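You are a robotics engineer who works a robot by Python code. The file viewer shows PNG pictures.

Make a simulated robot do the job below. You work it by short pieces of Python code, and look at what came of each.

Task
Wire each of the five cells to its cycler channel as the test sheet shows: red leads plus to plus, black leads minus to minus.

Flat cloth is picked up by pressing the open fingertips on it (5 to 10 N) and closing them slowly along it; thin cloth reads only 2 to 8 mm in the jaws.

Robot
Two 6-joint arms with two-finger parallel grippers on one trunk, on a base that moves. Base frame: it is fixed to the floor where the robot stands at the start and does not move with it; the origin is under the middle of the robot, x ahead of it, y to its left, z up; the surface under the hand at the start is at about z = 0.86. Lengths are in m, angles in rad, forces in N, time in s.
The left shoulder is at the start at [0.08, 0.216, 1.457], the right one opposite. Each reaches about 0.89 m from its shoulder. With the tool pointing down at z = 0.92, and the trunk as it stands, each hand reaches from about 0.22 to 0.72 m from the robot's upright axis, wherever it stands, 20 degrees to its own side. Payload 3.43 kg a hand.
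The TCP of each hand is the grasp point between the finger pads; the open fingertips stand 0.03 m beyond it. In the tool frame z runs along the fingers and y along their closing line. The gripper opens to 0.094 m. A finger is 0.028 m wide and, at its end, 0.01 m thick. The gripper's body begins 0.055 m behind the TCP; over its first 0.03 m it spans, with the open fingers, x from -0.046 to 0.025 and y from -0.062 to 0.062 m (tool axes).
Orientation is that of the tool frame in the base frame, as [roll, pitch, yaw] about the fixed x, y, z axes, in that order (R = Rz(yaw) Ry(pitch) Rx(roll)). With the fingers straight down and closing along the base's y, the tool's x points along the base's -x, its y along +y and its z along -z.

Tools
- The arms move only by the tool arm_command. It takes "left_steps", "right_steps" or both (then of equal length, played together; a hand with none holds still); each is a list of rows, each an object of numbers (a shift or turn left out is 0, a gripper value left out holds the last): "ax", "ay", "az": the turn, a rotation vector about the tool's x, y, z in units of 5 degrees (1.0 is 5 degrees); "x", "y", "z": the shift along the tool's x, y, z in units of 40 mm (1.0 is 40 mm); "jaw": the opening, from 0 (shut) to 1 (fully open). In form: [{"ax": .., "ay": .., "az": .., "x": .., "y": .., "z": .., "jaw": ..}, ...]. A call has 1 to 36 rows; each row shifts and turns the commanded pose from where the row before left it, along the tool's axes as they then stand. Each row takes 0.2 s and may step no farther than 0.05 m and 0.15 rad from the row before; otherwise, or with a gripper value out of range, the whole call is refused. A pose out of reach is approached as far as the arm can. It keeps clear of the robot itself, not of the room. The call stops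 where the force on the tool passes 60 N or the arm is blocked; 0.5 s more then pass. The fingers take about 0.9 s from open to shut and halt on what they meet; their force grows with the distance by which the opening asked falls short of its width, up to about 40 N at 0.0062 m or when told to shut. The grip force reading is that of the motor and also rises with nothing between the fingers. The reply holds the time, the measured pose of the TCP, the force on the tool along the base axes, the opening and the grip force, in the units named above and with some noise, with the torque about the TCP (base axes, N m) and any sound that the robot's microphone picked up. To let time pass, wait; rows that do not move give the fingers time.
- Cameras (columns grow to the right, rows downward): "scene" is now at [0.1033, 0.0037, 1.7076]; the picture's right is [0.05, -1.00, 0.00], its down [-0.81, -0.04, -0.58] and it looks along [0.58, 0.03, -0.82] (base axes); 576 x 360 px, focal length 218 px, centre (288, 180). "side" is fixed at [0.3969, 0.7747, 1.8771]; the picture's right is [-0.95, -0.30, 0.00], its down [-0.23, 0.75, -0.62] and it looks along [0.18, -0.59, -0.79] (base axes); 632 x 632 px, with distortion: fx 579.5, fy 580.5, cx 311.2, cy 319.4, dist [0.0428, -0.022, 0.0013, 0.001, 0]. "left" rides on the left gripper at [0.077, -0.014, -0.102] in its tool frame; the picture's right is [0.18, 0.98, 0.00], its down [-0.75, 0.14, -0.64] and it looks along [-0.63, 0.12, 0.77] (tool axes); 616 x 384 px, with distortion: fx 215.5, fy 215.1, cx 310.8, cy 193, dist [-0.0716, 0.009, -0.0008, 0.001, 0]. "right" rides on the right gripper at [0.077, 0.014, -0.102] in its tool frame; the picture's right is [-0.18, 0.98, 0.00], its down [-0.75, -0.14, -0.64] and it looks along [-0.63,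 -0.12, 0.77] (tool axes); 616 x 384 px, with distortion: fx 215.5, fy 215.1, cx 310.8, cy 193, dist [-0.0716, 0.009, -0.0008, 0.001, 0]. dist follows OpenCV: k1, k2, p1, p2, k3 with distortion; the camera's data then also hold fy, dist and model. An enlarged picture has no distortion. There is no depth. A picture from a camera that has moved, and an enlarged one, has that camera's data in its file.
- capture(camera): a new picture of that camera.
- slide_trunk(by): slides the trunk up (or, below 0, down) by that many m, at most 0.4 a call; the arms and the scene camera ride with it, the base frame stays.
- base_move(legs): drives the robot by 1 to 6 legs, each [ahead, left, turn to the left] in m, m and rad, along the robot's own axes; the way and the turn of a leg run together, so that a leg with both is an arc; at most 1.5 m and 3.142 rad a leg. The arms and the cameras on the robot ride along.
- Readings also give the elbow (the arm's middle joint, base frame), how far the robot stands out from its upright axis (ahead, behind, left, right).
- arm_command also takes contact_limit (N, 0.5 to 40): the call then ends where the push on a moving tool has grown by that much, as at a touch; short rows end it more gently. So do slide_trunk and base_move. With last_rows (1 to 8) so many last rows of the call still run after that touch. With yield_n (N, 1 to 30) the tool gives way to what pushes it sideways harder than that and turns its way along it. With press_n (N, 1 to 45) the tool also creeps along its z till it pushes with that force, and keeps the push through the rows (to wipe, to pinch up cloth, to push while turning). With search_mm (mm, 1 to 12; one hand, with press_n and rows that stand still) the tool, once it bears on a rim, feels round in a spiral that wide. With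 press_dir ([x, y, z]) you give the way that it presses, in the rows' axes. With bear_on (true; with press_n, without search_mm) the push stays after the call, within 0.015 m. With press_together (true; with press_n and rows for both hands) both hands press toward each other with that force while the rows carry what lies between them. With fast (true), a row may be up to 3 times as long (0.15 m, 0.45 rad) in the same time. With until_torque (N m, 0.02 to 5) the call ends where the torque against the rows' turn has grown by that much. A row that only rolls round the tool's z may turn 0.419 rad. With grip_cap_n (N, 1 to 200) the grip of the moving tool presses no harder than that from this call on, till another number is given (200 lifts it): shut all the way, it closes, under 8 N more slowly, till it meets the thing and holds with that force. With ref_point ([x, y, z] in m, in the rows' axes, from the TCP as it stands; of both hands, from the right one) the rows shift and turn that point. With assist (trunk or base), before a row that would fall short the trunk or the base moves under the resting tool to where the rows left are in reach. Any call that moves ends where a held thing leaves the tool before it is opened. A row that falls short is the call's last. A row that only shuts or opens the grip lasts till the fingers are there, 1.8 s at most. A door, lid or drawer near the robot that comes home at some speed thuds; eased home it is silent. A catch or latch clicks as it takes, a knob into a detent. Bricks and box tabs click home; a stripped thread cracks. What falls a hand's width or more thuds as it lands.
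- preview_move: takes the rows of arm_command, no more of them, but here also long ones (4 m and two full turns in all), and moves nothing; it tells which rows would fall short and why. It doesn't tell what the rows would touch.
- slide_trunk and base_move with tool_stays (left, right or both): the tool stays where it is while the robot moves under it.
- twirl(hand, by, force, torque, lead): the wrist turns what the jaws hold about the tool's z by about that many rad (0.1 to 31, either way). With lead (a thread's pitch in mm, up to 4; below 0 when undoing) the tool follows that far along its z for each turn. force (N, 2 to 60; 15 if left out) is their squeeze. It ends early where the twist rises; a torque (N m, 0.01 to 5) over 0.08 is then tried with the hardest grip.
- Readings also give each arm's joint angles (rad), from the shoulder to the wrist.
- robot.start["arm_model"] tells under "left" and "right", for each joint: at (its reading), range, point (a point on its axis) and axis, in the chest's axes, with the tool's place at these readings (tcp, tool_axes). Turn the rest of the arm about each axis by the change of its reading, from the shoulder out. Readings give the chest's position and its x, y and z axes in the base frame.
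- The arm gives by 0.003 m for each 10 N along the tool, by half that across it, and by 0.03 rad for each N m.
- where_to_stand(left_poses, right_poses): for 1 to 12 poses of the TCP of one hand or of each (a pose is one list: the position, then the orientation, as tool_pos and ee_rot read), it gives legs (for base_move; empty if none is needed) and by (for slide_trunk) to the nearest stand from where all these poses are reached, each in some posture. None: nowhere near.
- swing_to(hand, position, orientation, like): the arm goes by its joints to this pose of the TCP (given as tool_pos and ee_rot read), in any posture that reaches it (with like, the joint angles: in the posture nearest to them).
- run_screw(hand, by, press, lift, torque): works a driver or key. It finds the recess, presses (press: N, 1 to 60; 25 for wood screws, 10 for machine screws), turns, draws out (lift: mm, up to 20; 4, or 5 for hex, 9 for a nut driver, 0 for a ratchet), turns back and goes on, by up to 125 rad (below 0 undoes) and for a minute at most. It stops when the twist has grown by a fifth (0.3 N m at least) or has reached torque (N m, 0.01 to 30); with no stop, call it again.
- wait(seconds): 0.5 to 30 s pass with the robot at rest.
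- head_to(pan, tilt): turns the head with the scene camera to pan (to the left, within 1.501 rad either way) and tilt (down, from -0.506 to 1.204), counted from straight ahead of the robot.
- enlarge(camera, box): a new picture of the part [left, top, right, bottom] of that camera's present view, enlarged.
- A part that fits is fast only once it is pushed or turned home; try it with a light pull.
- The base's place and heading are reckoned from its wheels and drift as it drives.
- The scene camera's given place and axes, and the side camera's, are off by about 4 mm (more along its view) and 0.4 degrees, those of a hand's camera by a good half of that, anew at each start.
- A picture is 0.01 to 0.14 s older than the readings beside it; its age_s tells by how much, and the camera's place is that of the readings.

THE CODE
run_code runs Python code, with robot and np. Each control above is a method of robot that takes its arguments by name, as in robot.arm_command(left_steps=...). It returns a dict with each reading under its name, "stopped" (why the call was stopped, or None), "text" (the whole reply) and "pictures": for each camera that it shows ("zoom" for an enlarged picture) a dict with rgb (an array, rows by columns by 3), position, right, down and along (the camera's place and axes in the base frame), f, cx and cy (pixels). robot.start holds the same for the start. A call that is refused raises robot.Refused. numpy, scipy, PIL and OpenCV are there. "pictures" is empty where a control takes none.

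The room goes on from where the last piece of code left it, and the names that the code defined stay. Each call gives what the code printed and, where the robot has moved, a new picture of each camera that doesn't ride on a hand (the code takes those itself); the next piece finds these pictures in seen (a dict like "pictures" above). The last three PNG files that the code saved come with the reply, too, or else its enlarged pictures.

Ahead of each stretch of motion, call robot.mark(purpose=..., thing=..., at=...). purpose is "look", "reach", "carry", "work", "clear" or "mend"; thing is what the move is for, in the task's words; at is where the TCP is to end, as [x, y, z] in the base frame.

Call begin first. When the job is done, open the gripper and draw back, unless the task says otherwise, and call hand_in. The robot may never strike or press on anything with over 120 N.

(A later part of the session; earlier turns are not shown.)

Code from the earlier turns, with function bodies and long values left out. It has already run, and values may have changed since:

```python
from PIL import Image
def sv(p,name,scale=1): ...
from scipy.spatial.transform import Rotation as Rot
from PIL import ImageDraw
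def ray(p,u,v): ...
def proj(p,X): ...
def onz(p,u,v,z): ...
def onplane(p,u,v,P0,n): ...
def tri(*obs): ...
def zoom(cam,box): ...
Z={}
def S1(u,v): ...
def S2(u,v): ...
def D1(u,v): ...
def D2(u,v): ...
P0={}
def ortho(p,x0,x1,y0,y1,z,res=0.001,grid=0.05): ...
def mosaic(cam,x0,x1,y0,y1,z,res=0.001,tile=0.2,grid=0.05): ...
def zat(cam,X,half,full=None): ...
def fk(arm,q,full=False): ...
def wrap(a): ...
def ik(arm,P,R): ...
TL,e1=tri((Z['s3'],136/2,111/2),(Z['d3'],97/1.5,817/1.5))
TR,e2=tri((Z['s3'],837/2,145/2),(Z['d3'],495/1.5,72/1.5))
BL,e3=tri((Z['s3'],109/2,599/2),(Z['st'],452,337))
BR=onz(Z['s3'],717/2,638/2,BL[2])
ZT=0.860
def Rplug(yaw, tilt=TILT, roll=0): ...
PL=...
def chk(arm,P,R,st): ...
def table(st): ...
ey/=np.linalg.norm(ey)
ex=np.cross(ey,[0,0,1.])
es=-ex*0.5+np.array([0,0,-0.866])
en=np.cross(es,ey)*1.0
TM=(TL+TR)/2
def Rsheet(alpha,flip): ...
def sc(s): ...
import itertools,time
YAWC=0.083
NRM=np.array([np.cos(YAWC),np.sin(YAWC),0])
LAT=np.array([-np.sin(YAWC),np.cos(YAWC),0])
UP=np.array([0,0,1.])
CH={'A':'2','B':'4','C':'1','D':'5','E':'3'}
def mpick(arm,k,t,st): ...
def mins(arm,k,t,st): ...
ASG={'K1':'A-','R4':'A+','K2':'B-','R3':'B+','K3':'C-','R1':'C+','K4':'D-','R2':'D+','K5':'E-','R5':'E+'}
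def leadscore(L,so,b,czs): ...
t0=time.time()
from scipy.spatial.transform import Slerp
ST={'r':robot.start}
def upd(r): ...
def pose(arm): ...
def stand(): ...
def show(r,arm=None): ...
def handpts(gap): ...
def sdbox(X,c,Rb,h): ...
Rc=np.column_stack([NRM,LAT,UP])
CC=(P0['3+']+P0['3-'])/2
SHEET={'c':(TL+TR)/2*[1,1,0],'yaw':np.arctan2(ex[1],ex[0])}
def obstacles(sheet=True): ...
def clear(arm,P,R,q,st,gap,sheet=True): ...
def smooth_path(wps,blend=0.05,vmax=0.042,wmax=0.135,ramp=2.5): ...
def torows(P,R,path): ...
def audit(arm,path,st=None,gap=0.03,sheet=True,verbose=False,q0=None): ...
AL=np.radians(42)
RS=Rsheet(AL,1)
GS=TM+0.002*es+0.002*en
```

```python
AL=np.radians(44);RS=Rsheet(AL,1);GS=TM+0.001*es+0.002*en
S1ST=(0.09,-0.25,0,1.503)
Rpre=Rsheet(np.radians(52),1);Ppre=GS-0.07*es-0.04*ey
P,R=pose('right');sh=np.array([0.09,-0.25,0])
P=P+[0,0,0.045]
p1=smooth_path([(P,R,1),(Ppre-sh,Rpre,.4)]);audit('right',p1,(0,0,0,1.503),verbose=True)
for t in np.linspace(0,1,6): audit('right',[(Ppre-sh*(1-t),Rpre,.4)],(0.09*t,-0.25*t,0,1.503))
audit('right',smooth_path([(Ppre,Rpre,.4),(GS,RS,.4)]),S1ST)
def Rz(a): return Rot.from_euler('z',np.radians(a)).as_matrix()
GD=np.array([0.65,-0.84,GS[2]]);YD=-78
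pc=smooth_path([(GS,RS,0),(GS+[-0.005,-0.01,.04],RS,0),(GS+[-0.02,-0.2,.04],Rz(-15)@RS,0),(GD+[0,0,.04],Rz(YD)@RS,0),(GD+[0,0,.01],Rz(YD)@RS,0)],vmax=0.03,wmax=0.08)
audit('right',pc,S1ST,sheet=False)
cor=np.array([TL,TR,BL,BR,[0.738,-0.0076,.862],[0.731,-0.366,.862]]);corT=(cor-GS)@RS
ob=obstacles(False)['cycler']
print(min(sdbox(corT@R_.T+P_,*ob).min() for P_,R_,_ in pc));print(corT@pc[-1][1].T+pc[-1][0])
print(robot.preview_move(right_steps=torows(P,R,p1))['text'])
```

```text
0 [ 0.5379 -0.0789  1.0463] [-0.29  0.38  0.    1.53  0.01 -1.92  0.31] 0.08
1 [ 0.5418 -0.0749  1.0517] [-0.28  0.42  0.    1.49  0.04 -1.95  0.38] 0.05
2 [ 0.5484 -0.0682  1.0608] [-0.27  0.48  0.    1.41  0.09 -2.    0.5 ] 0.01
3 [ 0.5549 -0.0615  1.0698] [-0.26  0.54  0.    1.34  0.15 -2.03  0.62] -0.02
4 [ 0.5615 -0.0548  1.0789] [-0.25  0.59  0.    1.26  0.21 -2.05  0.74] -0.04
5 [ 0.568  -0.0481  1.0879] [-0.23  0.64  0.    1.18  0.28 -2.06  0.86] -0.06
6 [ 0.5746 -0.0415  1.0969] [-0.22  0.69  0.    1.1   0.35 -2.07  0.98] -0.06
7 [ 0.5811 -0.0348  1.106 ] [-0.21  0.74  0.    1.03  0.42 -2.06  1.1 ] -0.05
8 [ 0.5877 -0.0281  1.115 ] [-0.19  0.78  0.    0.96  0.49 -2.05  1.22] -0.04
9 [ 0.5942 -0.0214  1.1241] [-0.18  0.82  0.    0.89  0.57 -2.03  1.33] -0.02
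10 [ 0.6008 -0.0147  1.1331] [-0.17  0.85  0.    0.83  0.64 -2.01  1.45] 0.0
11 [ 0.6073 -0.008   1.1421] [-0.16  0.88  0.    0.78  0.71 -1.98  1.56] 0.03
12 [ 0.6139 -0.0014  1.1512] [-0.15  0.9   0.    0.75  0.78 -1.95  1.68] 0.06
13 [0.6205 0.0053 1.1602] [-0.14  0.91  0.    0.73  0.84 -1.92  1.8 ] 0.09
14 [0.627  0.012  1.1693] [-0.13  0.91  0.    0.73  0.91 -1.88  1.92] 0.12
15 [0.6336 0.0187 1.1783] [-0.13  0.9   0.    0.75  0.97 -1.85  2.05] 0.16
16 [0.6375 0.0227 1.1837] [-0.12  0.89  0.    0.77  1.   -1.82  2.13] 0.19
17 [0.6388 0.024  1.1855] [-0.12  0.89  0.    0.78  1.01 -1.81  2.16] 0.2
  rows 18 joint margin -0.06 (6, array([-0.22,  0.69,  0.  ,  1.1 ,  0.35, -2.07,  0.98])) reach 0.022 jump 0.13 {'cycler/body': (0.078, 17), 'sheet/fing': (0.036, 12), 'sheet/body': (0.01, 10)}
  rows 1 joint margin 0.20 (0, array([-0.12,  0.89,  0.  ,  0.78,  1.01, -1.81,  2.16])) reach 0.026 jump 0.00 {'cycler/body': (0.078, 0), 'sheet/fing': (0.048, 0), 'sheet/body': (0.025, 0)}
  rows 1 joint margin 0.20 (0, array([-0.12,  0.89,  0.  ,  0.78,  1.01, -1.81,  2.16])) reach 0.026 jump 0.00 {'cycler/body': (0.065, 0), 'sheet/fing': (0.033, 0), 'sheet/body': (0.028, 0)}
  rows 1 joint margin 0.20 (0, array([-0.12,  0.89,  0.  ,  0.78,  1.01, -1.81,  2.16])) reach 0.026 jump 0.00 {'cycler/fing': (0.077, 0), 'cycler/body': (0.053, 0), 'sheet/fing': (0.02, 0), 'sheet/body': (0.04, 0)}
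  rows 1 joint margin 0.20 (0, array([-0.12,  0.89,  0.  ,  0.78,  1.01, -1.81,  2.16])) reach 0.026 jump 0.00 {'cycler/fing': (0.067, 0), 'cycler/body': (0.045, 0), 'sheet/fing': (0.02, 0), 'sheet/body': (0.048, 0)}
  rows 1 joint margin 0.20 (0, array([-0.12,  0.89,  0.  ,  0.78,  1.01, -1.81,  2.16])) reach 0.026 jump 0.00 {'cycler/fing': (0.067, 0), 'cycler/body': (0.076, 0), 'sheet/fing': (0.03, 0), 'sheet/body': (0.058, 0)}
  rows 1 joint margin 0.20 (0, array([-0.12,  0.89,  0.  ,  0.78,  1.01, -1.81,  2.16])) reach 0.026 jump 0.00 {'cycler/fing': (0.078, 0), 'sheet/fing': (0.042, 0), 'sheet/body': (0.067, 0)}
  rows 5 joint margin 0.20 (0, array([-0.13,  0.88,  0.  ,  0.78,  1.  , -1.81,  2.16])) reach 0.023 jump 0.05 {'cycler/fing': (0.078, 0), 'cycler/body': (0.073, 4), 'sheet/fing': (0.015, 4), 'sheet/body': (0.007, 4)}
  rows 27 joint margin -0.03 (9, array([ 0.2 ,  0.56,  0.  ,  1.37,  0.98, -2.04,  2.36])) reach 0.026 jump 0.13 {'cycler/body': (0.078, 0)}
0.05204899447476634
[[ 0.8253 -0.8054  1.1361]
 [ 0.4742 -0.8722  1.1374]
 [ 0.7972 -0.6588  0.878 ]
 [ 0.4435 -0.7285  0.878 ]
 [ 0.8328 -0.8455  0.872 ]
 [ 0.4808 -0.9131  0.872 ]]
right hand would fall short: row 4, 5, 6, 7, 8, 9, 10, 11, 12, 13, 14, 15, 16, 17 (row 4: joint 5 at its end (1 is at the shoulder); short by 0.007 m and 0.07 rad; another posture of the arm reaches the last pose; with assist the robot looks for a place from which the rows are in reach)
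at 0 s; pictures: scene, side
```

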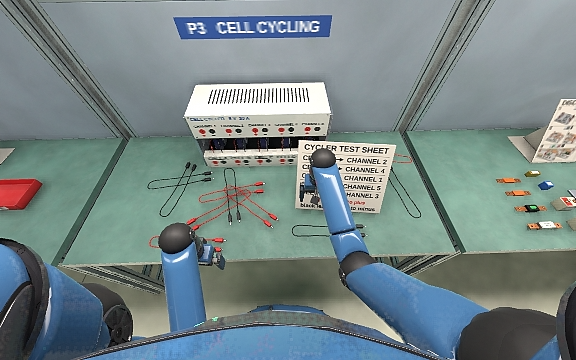

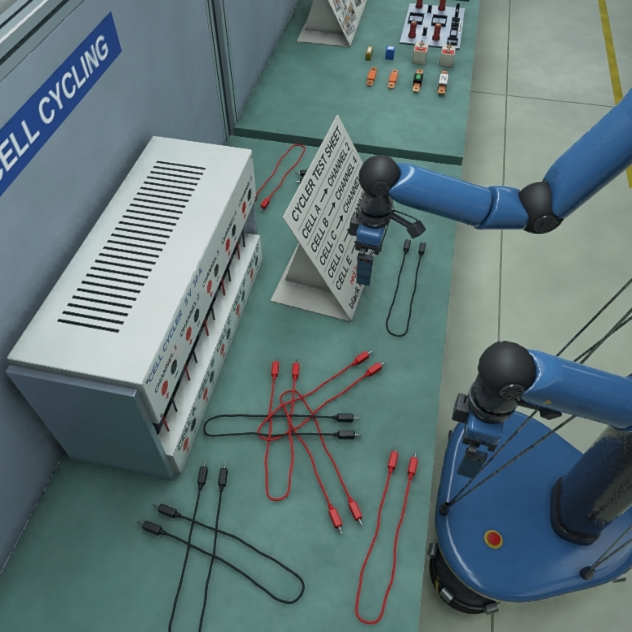

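```python
def fkw(arm,q,st):
    P,R=fk(arm,q);Rb=Rot.from_euler('z',st[2]).as_matrix()
    U,_,V=np.linalg.svd(R);R=U@V
    return Rb@P+[st[0],st[1],st[3]],Rb@R
def jseg(arm,A,B,st,n=4,bump=None):
    """waypoints between poses A and B along the straight line in joint space (ends left out)"""
    qa=chk(arm,A[0],A[1],st)[0];qb=chk(arm,B[0],B[1],st)[0];out=[]
    for t in np.arange(1,n)/n:
        P,R=fkw(arm,qa+(qb-qa)*t,st)
        if bump is not None: P=P+np.array(bump)*4*t*(1-t)
        out.append((P,R))
    return out
P,R=pose('right');P=P+[0,0,0.045];st=(0,0,0,1.503)
Ppre=GS-0.078*es-0.04*ey
A=(P,R,1);B=(Ppre-sh,Rpre,.4)
p1=smooth_path([A]+jseg('right',A,B,st,5,[-0.005,0,0.015])+[B]);audit('right',p1,st)
for a,dx in((-20,0),(-25,0),(-25,-0.01),(-30,-0.01)):
    pc=smooth_path([(GS,RS,0),(GS+[-0.002,-0.01,.04],RS,0),(GS+[dx,-0.22,.04],Rz(a)@RS,0),(GD+[0,0,.04],Rz(YD)@RS,0),(GD+[0,0,.01],Rz(YD)@RS,0)],vmax=0.03,wmax=0.08)
    audit('right',pc,S1ST,sheet=False);print(min(sdbox(corT@R_.T+P_,*ob).min() for P_,R_,_ in pc))
```

```text
rows 18 joint margin 0.08 (4, array([-0.25,  0.5 ,  0.  ,  1.38,  0.26, -1.93,  0.78])) reach 0.025 jump 0.13 {'cycler/body': (0.077, 17), 'sheet/fing': (0.037, 12), 'sheet/body': (0.016, 10)}
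  rows 26 joint margin 0.01 (9, array([ 0.22,  0.59,  0.  ,  1.31,  0.97, -1.99,  2.37])) reach 0.026 jump 0.12 {'cycler/body': (0.078, 0)}
0.033826339117263717
  rows 26 joint margin 0.05 (11, array([ 0.34,  0.53,  0.  ,  1.42,  0.97, -1.95,  2.45])) reach 0.026 jump 0.12 {'cycler/body': (0.078, 0)}
0.02723824119241966
  rows 26 joint margin 0.04 (11, array([ 0.35,  0.51,  0.  ,  1.45,  0.98, -1.97,  2.47])) reach 0.026 jump 0.12 {'cycler/body': (0.078, 0)}
0.03237159919907622
  rows 27 joint margin 0.08 (13, array([ 0.43,  0.48,  0.  ,  1.51,  0.97, -1.93,  2.52])) reach 0.026 jump 0.13 {'cycler/body': (0.078, 0)}
0.028131319607388253
at 0 s; pictures: none, as the robot has not moved
```

```python
def play(arm,path,**kw):
    r=None
    for i in range(0,len(path),36):
        P,R=pose(arm) if i==0 else path[i-1][:2]
        r=upd(robot.arm_command(**{arm+'_steps':torows(P,R,path[i:i+36])},**kw))
        if r['stopped']: break
    return r
def cap(c): return robot.capture(camera=c)['pictures'][c]
robot.mark(purpose='reach',thing='test sheet (it stands in front of cells D and E)',at=[float(v) for v in GS])
r=upd(robot.slide_trunk(by=0.045));show(r)
P,R=pose('right');st=stand();A=(P,R,1)
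p1=smooth_path([A]+jseg('right',A,B,st,5,[-0.012,0,0.02])+[B]);m,j=audit('right',p1,st)
pv=robot.preview_move(right_steps=torows(P,R,p1))['text'];print(pv)
if m>0.02 and 'short' not in pv:
    r=play('right',p1);show(r,'right');print(B[0],Rot.from_matrix(B[1].T@pose('right')[1]).as_rotvec())
```

```text
t 1.2 stopped: None
  left [0.2757 0.2764 1.0448] [-3.141  0.    -3.141] F [-0.8, 0.2, -0.9] T [-0.02, -0.01, -0.01] gap 0.0942 0.1 q [ 0.3  -0.38  0.    2.38  0.   -2.   -0.3 ]
  right [ 0.5384 -0.0803  1.0436] [-3.141  0.     3.141] F [0.3, 0.1, -0.3] T [0.01, 0.01, 0.0] gap 0.0941 0.1 q [-0.29  0.37  0.    1.54  0.   -1.92  0.29]
  stand [0.0002 0.0001 0.     1.5   ] []
  rows 18 joint margin 0.05 (5, array([-0.24,  0.53,  0.  ,  1.38,  0.33, -1.95,  0.92])) reach 0.026 jump 0.13 {'cycler/body': (0.077, 17), 'sheet/fing': (0.042, 13), 'sheet/body': (0.022, 11)}
every row is in reach
t 5.3 stopped: None
  right [0.6417 0.0266 1.1936] [-2.387 -0.751  0.982] F [0.7, -0.3, -0.2] T [0.04, -0.04, 0.02] gap 0.0428 0.0 q [-0.13  0.9   0.    0.78  1.02 -1.82  2.17]
  stand [-0.0002  0.0001  0.      1.5   ] ["right joints allow a turn about the tool's z of: [0.698, -5.061]"]
[0.6428 0.0239 1.1925] [ 0.0025 -0.001  -0.0009]
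at 5 s; pictures: scene, side
```

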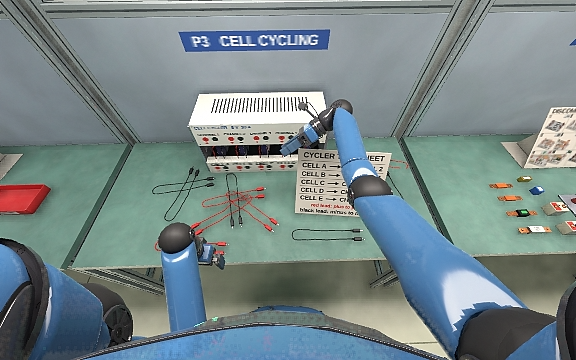

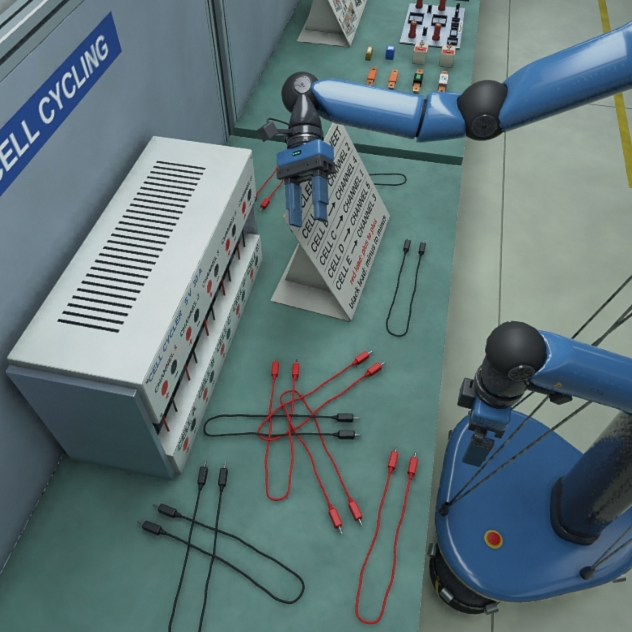

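```python
for i in range(4):
    c=robot.capture(camera='right');print({k:v for k,v in c.items() if k not in('pictures',)}, c['pictures']['right']['position'],c['pictures']['right']['along'])
sv(c['pictures']['right'],'a.png',2)
Z['h0']=c['pictures']['right']
zz=zat('side',pose('right')[0],50);sv(zz,'b.png');Z['fing_side']=zz
zz=zat('scene',pose('right')[0],35);sv(zz,'c.png',1.5);Z['fing_scene']=zz
print(fkw('right',ST['r']['right_joint angles'],stand()),pose('right'))
```

```text
{'stopped': None, 'text': 'taken', 'taken': ''} [ 0.717  -0.0092  1.293 ] [-0.5834  0.2255 -0.7802]
{'stopped': None, 'text': 'taken', 'taken': ''} [ 0.717  -0.0092  1.293 ] [-0.5834  0.2255 -0.7802]
{'stopped': None, 'text': 'taken', 'taken': ''} [ 0.717  -0.0092  1.293 ] [-0.5834  0.2255 -0.7802]
{'stopped': None, 'text': 'taken', 'taken': ''} [ 0.717  -0.0092  1.293 ] [-0.5834  0.2255 -0.7802]
(array([0.6419, 0.026 , 1.194 ]), array([[ 0.4048,  0.8661, -0.2932],
       [ 0.608 , -0.0155,  0.7938],
       [ 0.683 , -0.4996, -0.5329]])) (array([0.6417, 0.0266, 1.1936]), array([[ 0.406 ,  0.8655, -0.2936],
       [ 0.6079, -0.0159,  0.7938],
       [ 0.6824, -0.5007, -0.5326]]))
at 5 s; pictures: a.png, b.png, c.png
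```

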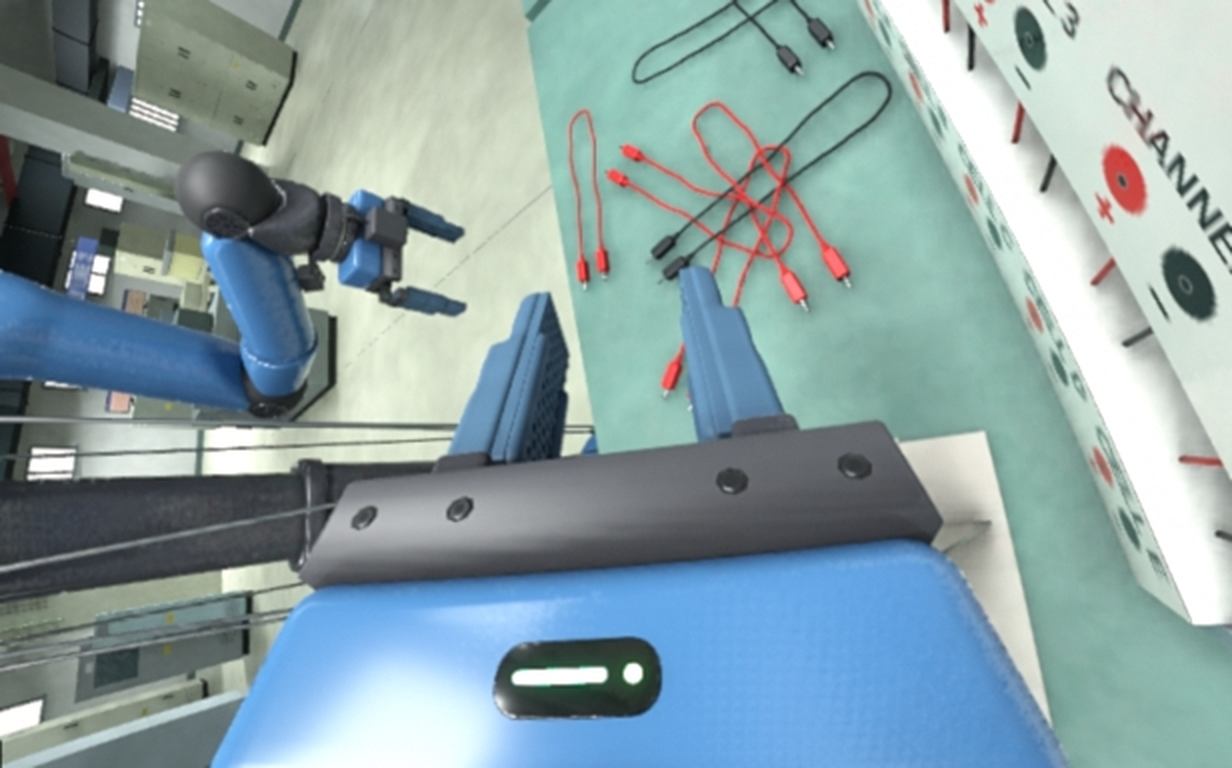

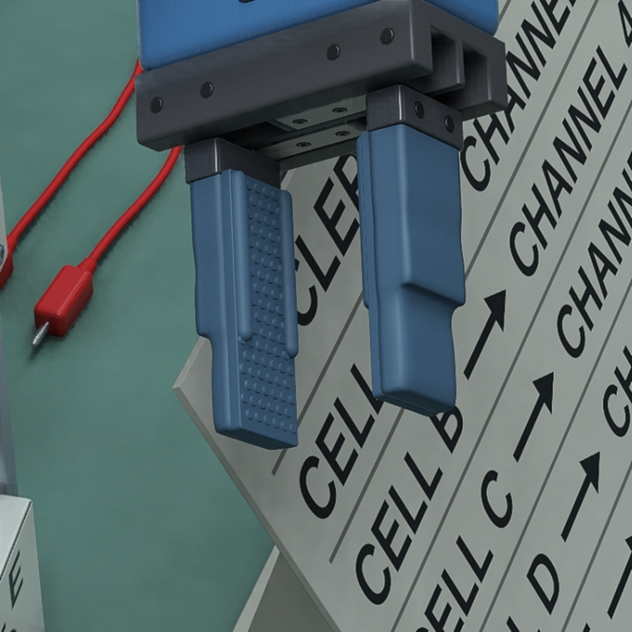

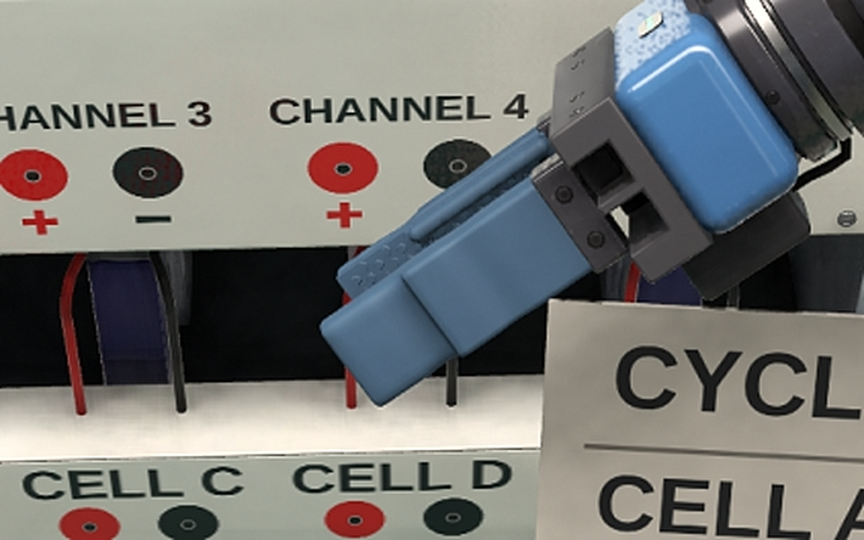

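```python
CAL={'h0':(Z['h0'],pose('right'),stand())}
r=upd(robot.base_move(legs=[[0.09,-0.25,0]]));show(r);print(r['robot x, y, heading'],r['stands out'])
Z['a']=zat('scene',TM,60);Z['b']=zat('side',TM+[0,0,0.02],80)
def draw(p,pts,col=(255,0,255),scale=1,rad=3):
    I=Image.fromarray(p['rgb']);I=I.resize((int(I.width*scale),int(I.height*scale)),Image.LANCZOS);d=ImageDraw.Draw(I)
    for X in pts:
        u,v=(proj(p,X)+.5)*scale-.5;d.line([u-rad,v,u+rad,v],fill=col);d.line([u,v-rad,u,v+rad],fill=col)
    return np.array(I)
def tips(arm,gap=None):
    P,R=pose(arm);g=(gap if gap is not None else ST['r'][arm+'_finger_gap'])/2
    return [P+R@[x,y,.03] for x in(-.014,.014) for y in(-g,g)]
pts=[TL,TR,TM]+list(P0.values())+tips('right')
sv(draw(Z['a'],pts,scale=2),'a.png');sv(draw(Z['b'],pts,scale=1.5),'b.png');h=cap('right');sv(draw(h,pts,scale=2),'c.png')
```

```text
t 7.4 stopped: None
  left [0.3624 0.0372 1.0429] [-3.138  0.001 -3.136] F [-0.8, 0.8, 0.1] T [-0.02, 0.0, -0.03] gap 0.0942 0.2 q [ 0.3  -0.38  0.    2.38  0.   -2.   -0.3 ]
  right [ 0.7307 -0.2094  1.1945] [-2.391 -0.751  0.993] F [-0.6, 0.8, 0.9] T [0.01, -0.01, -0.01] gap 0.0382 0.0 q [-0.13  0.9   0.    0.78  1.02 -1.82  2.17]
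  stand [ 0.0885 -0.2381  0.0057  1.5008] []
[0.09, -0.241, 0.005] [0.754, 0.397, 0.381, 0.382]
at 7 s; pictures: scene, side, a.png, b.png, c.png
```

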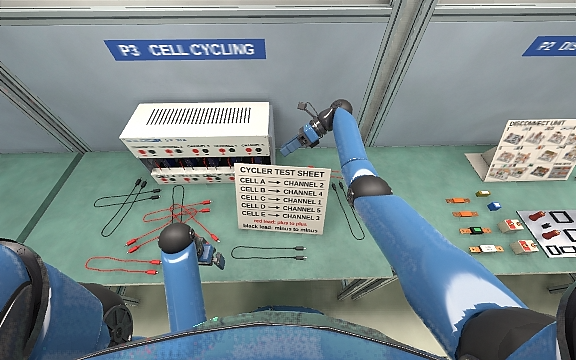

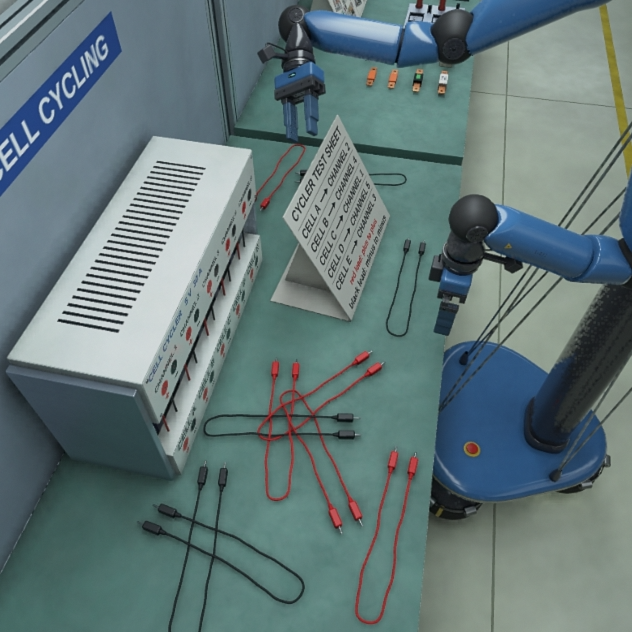

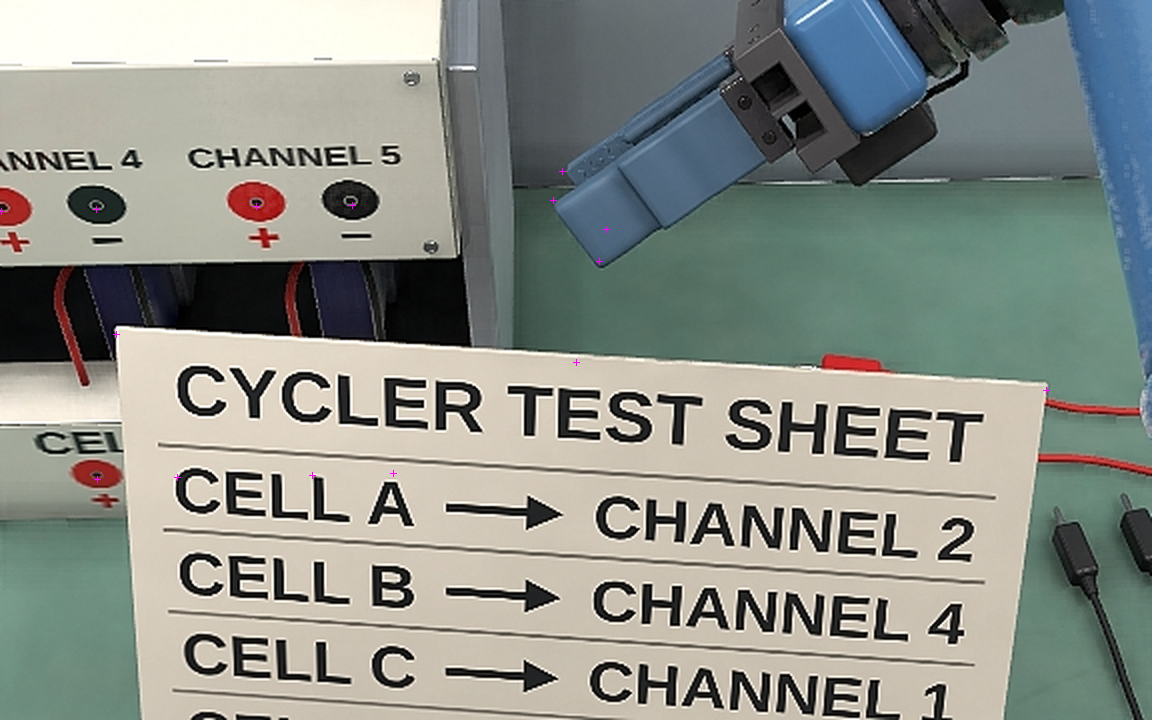

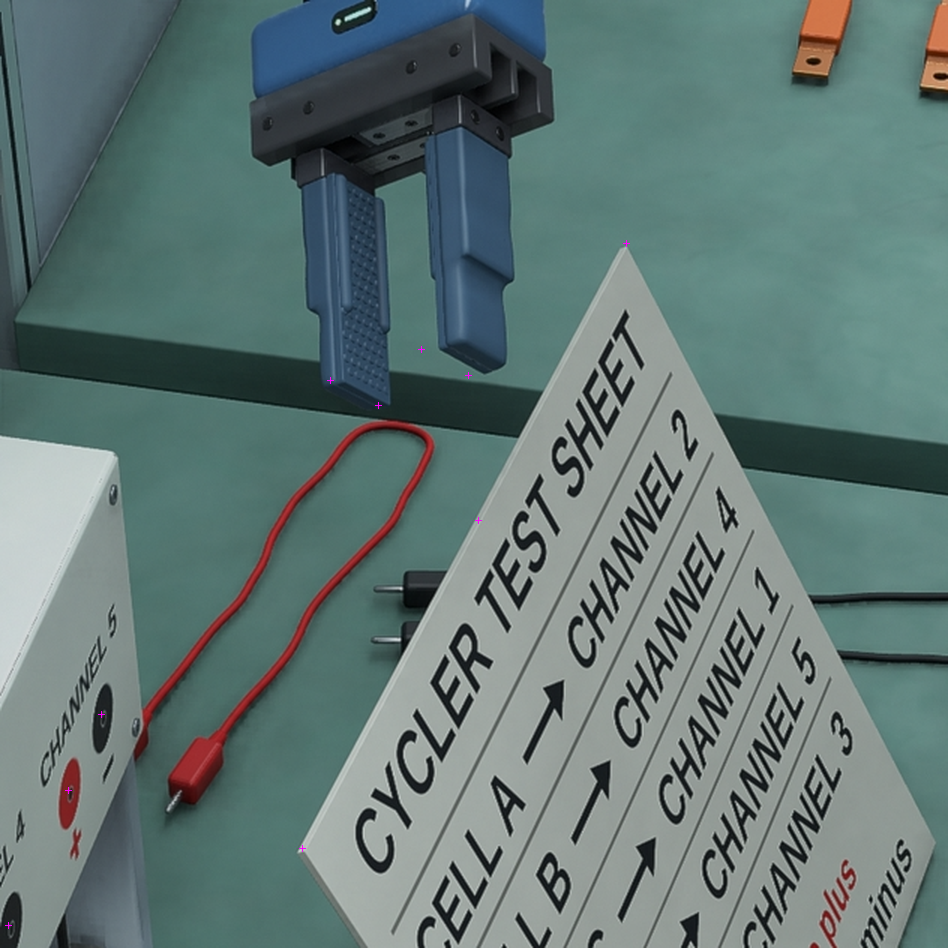

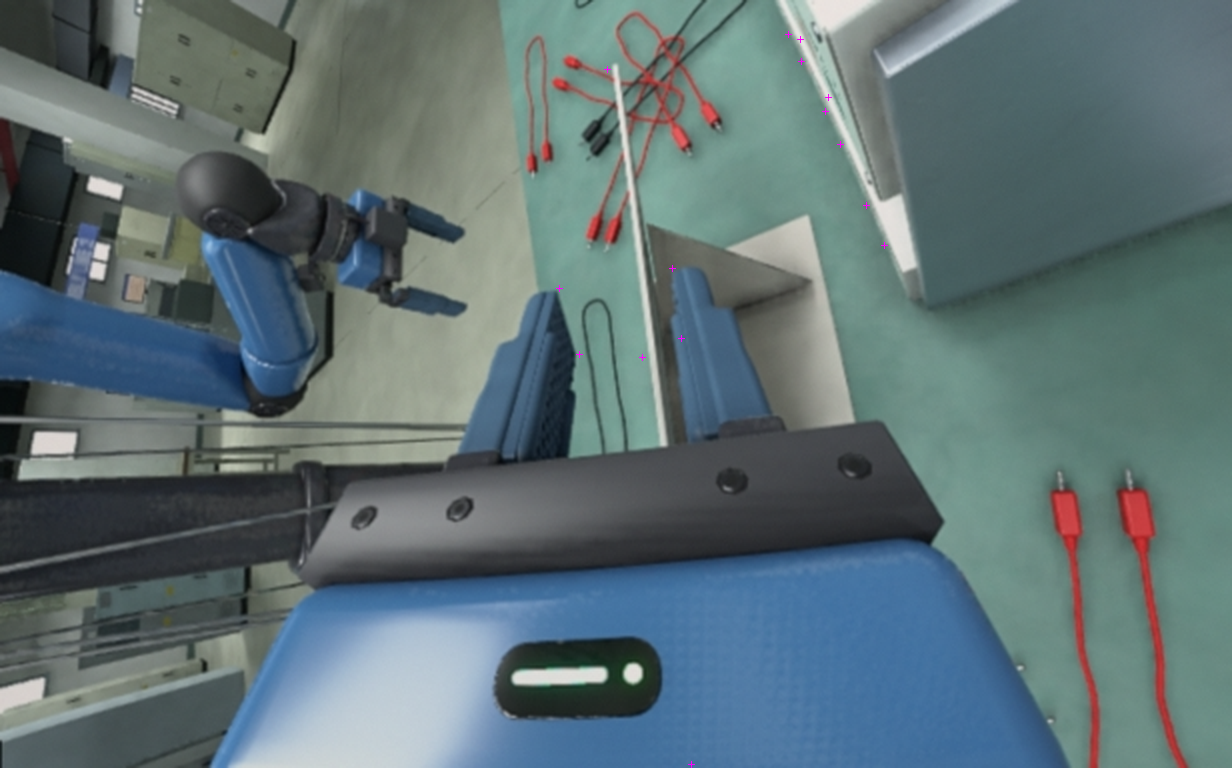

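```python
GS=TM+0.004*es+0.005*en
P,R=pose('right')
pth=smooth_path([(P,R,.4),(GS-0.02*es-0.008*ey,RS,.4),(GS,RS,.25)],vmax=0.025);audit('right',pth)
r=play('right',pth);show(r,'right')
if not r['stopped']:
    r=upd(robot.arm_command(right_steps=[{'jaw':0}]));show(r,'right')
sv(cap('right'),'a.png',1.5);sv(zat('side',GS,70),'b.png')
```

```text
rows 6 joint margin 0.19 (0, array([-0.13,  0.9 ,  0.  ,  0.77,  1.01, -1.82,  2.17])) reach 0.023 jump 0.05 {'cycler/fing': (0.066, 0), 'cycler/body': (0.07, 5), 'sheet/fing': (0.005, 5), 'sheet/body': (0.005, 5)}
t 8.8 stopped: None
  right [ 0.6964 -0.1876  1.1195] [-2.464 -0.643  1.095] F [-0.2, -0.2, -0.2] T [0.01, 0.0, 0.0] gap 0.0229 0.1 q [-0.2   0.82  0.    0.75  0.88 -1.77  2.12]
  stand [ 0.0888 -0.2433  0.0054  1.4998] ["right joints allow a turn about the tool's z of: [0.873, -5.061]"]
t 9.6 stopped: None
  right [ 0.6958 -0.1882  1.1198] [-2.464 -0.646  1.099] F [-1.1, -0.3, 0.6] T [0.07, -0.03, 0.01] gap 0.0067 40.3 q [-0.2   0.83  0.    0.75  0.89 -1.77  2.12]
  stand [ 0.0892 -0.2438  0.0054  1.4998] ["right joints allow a turn about the tool's z of: [0.873, -5.061]"]
at 10 s; pictures: scene, side, a.png, b.png
```

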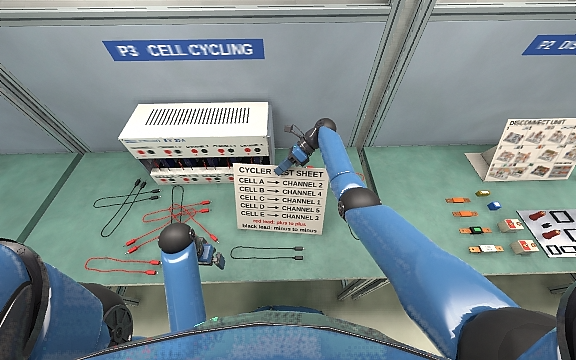

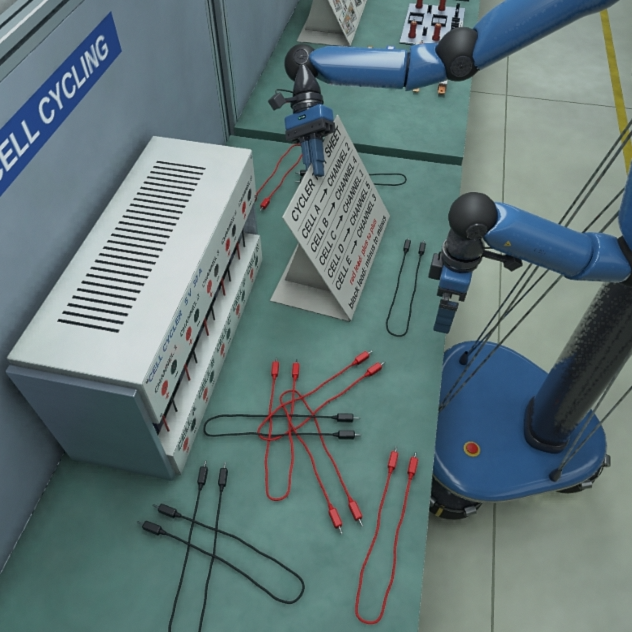

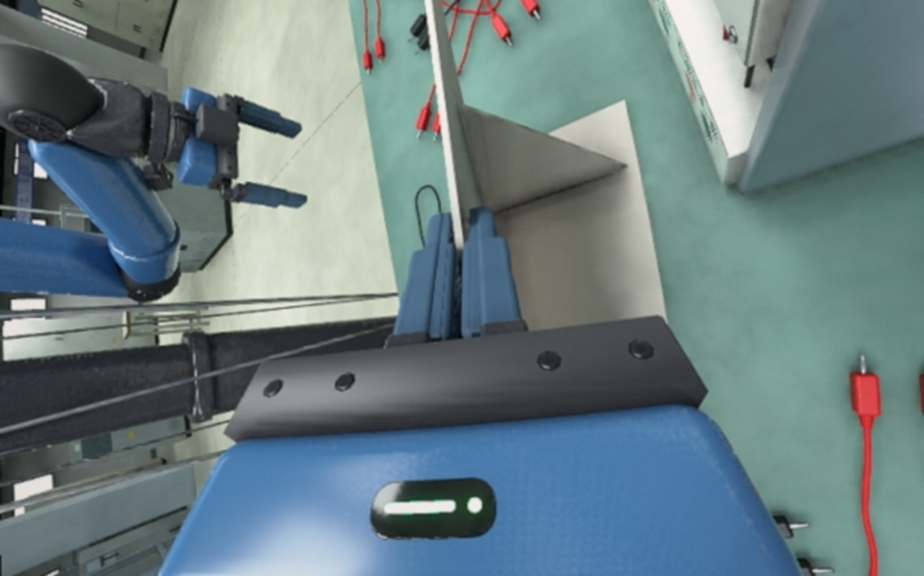

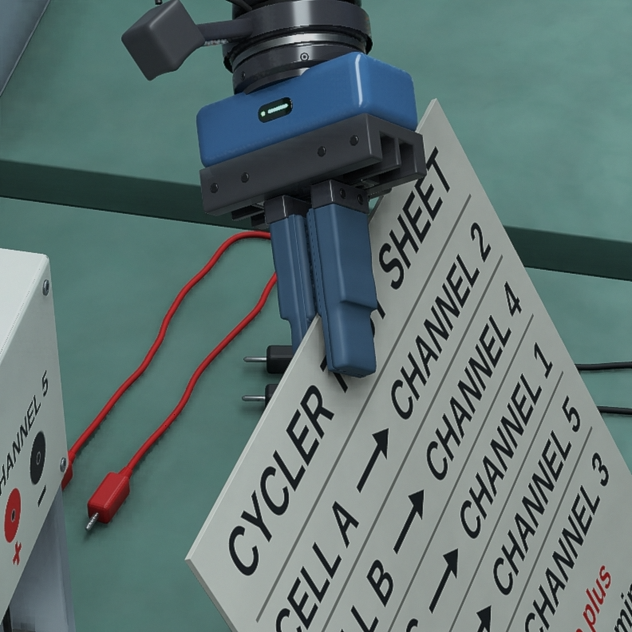

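```python
GS0,RS0=pose('right')
robot.mark(purpose='carry',thing='test sheet, aside onto the free end of the next bench',at=[float(v) for v in GD])
P,R=pose('right')
pth=[(P+[0,0,z],R,None) for z in (0.004,0.009,0.014,0.019,0.024)]
r=play('right',pth,contact_limit=14);show(r,'right')
sv(cap('right'),'a.png',1.5);sv(zat('side',[0.63,-0.1,0.95],110),'b.png')
```

```text
t 11.7 stopped: None
  right [ 0.6949 -0.1883  1.1444] [-2.468 -0.647  1.099] F [0.7, 0.8, -3.2] T [-0.02, -0.14, -0.01] gap 0.0067 40.1 q [-0.2   0.81  0.    0.86  0.9  -1.82  2.18]
  stand [ 0.0891 -0.2437  0.0053  1.5012] ["right joints allow a turn about the tool's z of: [0.698, -5.061]"]
at 12 s; pictures: scene, side, a.png, b.png
```

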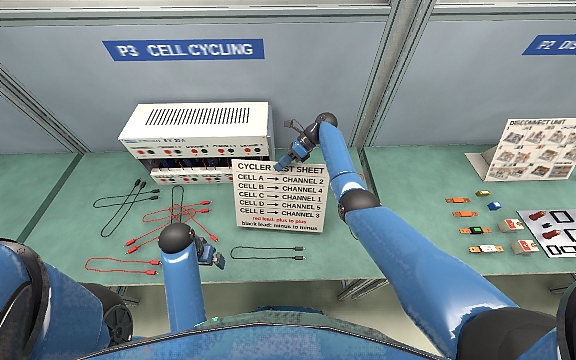

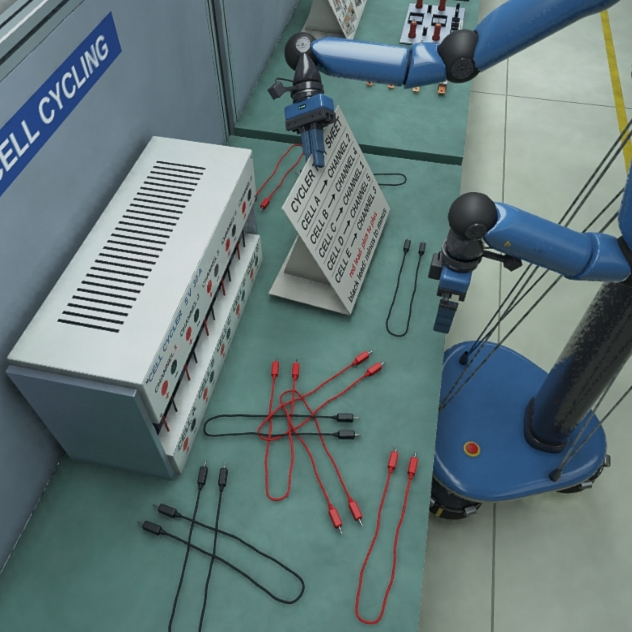

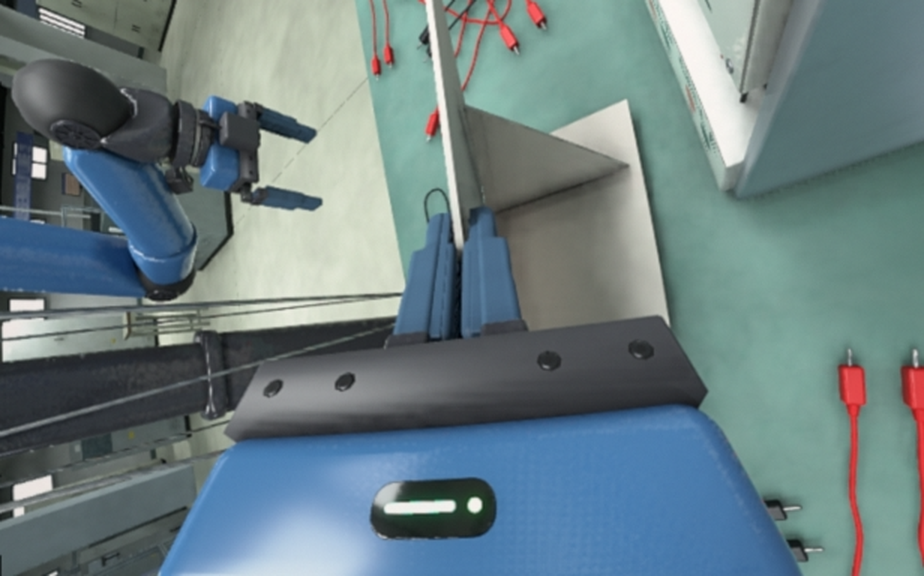

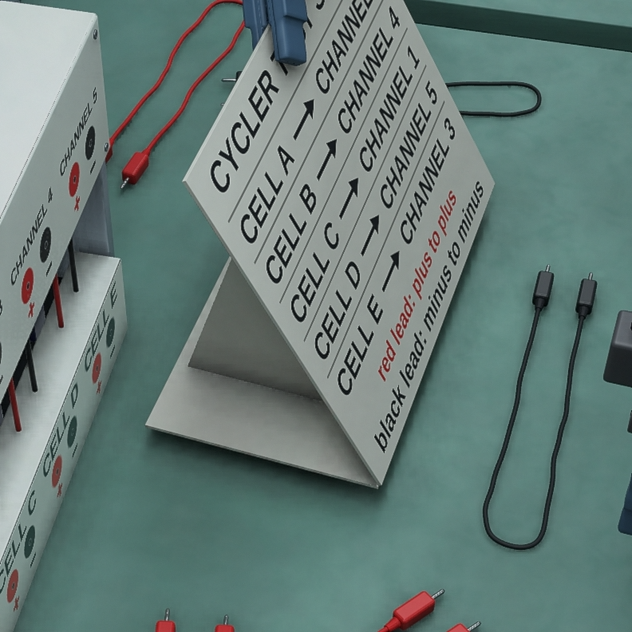

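```python
P,R=pose('right');GD=np.array([0.655,-0.83,GS0[2]]);YD=-78
pc=smooth_path([(P,R),(GS0+[-0.005,-0.03,.042],RS0),(GS0+[-0.012,-0.23,.042],Rz(-26)@RS0),(GD+[0,0.0,.042],Rz(YD)@RS0),(GD+[0,0,.012],Rz(YD)@RS0)],vmax=0.03,wmax=0.08,ramp=3.5,blend=0.06)
m,j=audit('right',pc,sheet=False);corT=(cor-GS0)@RS0;print(min(sdbox(corT@R_.T+P_,*ob).min() for P_,R_,_ in pc))
pv=robot.preview_move(right_steps=torows(P,R,pc))['text'];print(pv)
if m>0.02 and 'short' not in pv:
    r=play('right',pc);show(r,'right')
    sv(cap('right'),'a.png',1.5);sv(zat('side',[0.63,-0.8,0.95],90),'b.png');sv(zat('scene',[0.63,-0.8,0.9],90),'c.png',1.5)
```

```text
rows 26 joint margin 0.03 (9, array([ 0.26,  0.54,  0.  ,  1.41,  0.98, -1.97,  2.43])) reach 0.036 jump 0.11 {}
0.03693619986632807
every row is in reach
t 17.4 stopped: None
  right [ 0.6557 -0.8297  1.1304] [-2.465 -0.637 -0.264] F [-0.4, -0.1, -3.2] T [-0.17, -0.03, 0.03] gap 0.0067 40.5 q [ 0.92  0.74  0.    0.94  0.9  -1.66  2.35]
  stand [ 0.089  -0.2441  0.0053  1.5012] ["right joints allow a turn about the tool's z of: [0.524, -5.236]"]
at 17 s; pictures: scene, side, a.png, b.png, c.png
```

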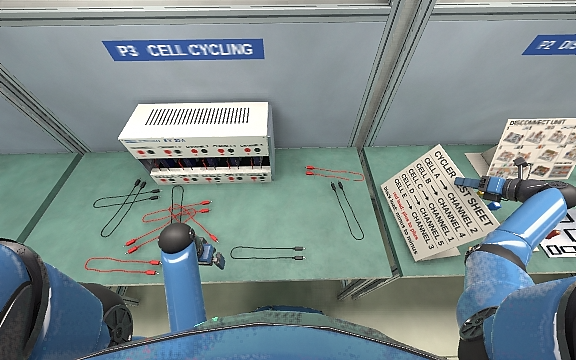

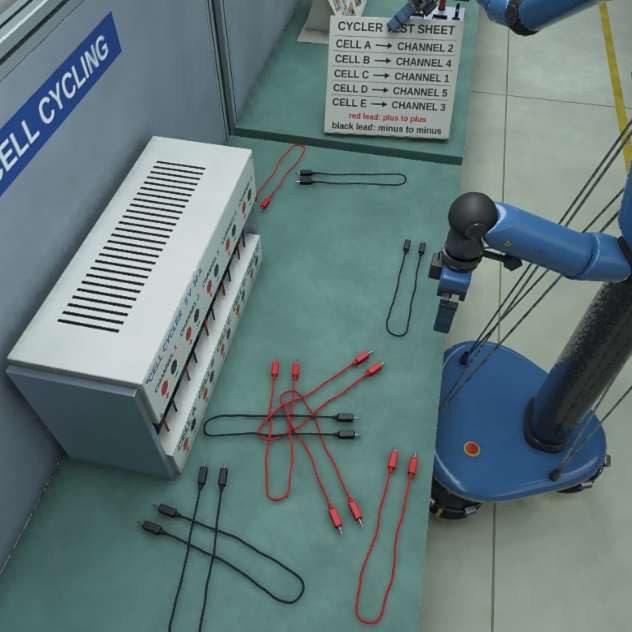

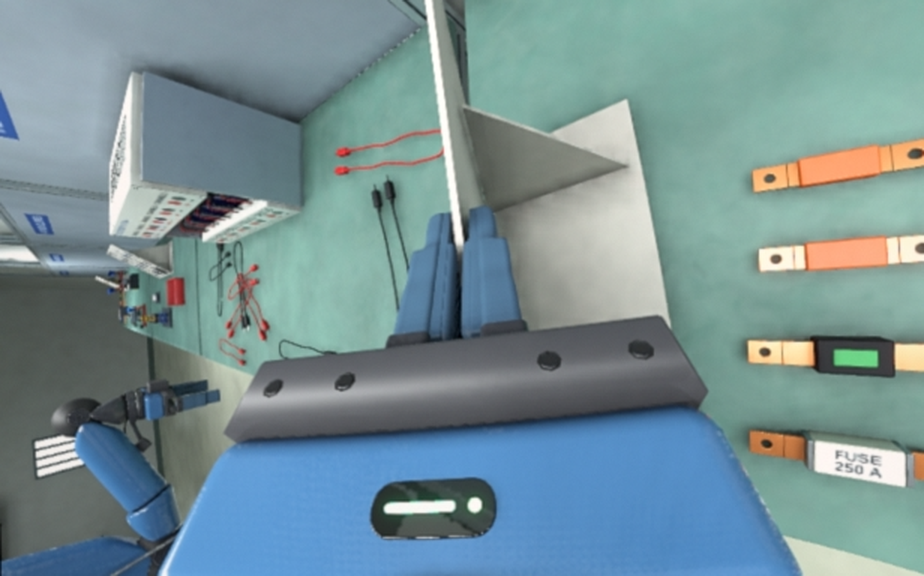

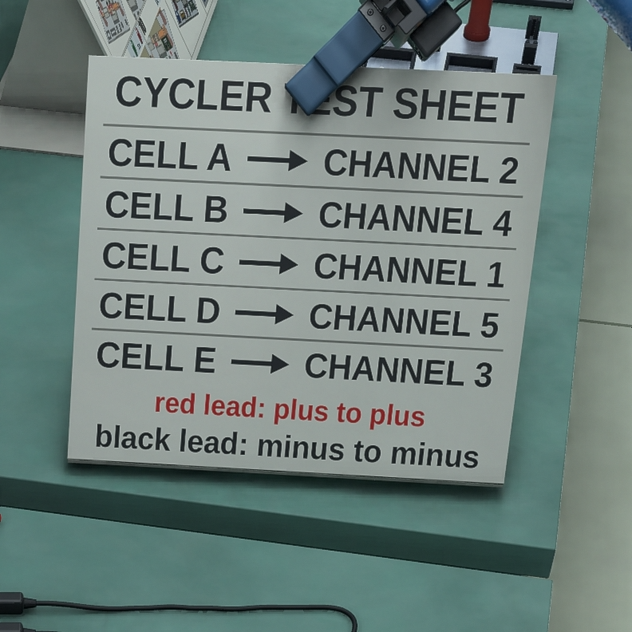

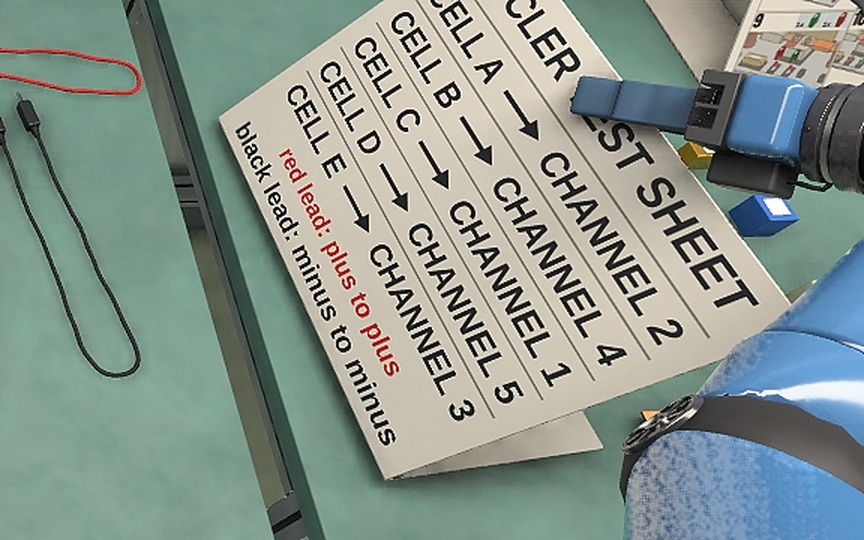

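```python
P,R=pose('right')
pth=[(P-[0,0,z],R,None) for z in (0.004,0.008,0.010,0.012,0.014,0.016)]
r=play('right',pth,contact_limit=4);show(r,'right')
Z['e1']=zat('scene',P0['E+']+[0,0.03,0.08],48);sv(Z['e1'],'a.png',1.5)
sv(zat('side',[0.63,-0.72,0.88],70),'b.png')
```

```text
t 19.1 stopped: stopped in row 6 (right hand): the force on the tool changed by as much as was asked; the commanded pose now lies on the row's line, as far along as the tool got
  right [ 0.6572 -0.8308  1.1205] [-2.456 -0.644 -0.268] F [-0.1, -0.4, -1.1] T [-0.04, -0.21, -0.08] gap 0.0067 39.6 q [ 0.92  0.74  0.    0.91  0.9  -1.63  2.32]
  stand [ 0.09   -0.2439  0.0053  1.4999] ["right joints allow a turn about the tool's z of: [0.698, -5.236]", "stopped in row 6 (right hand): the force on the tool changed by as much as was asked; the commanded pose now lies on the row's line, as far along as the tool got"]
at 19 s; pictures: scene, side, a.png, b.png
```

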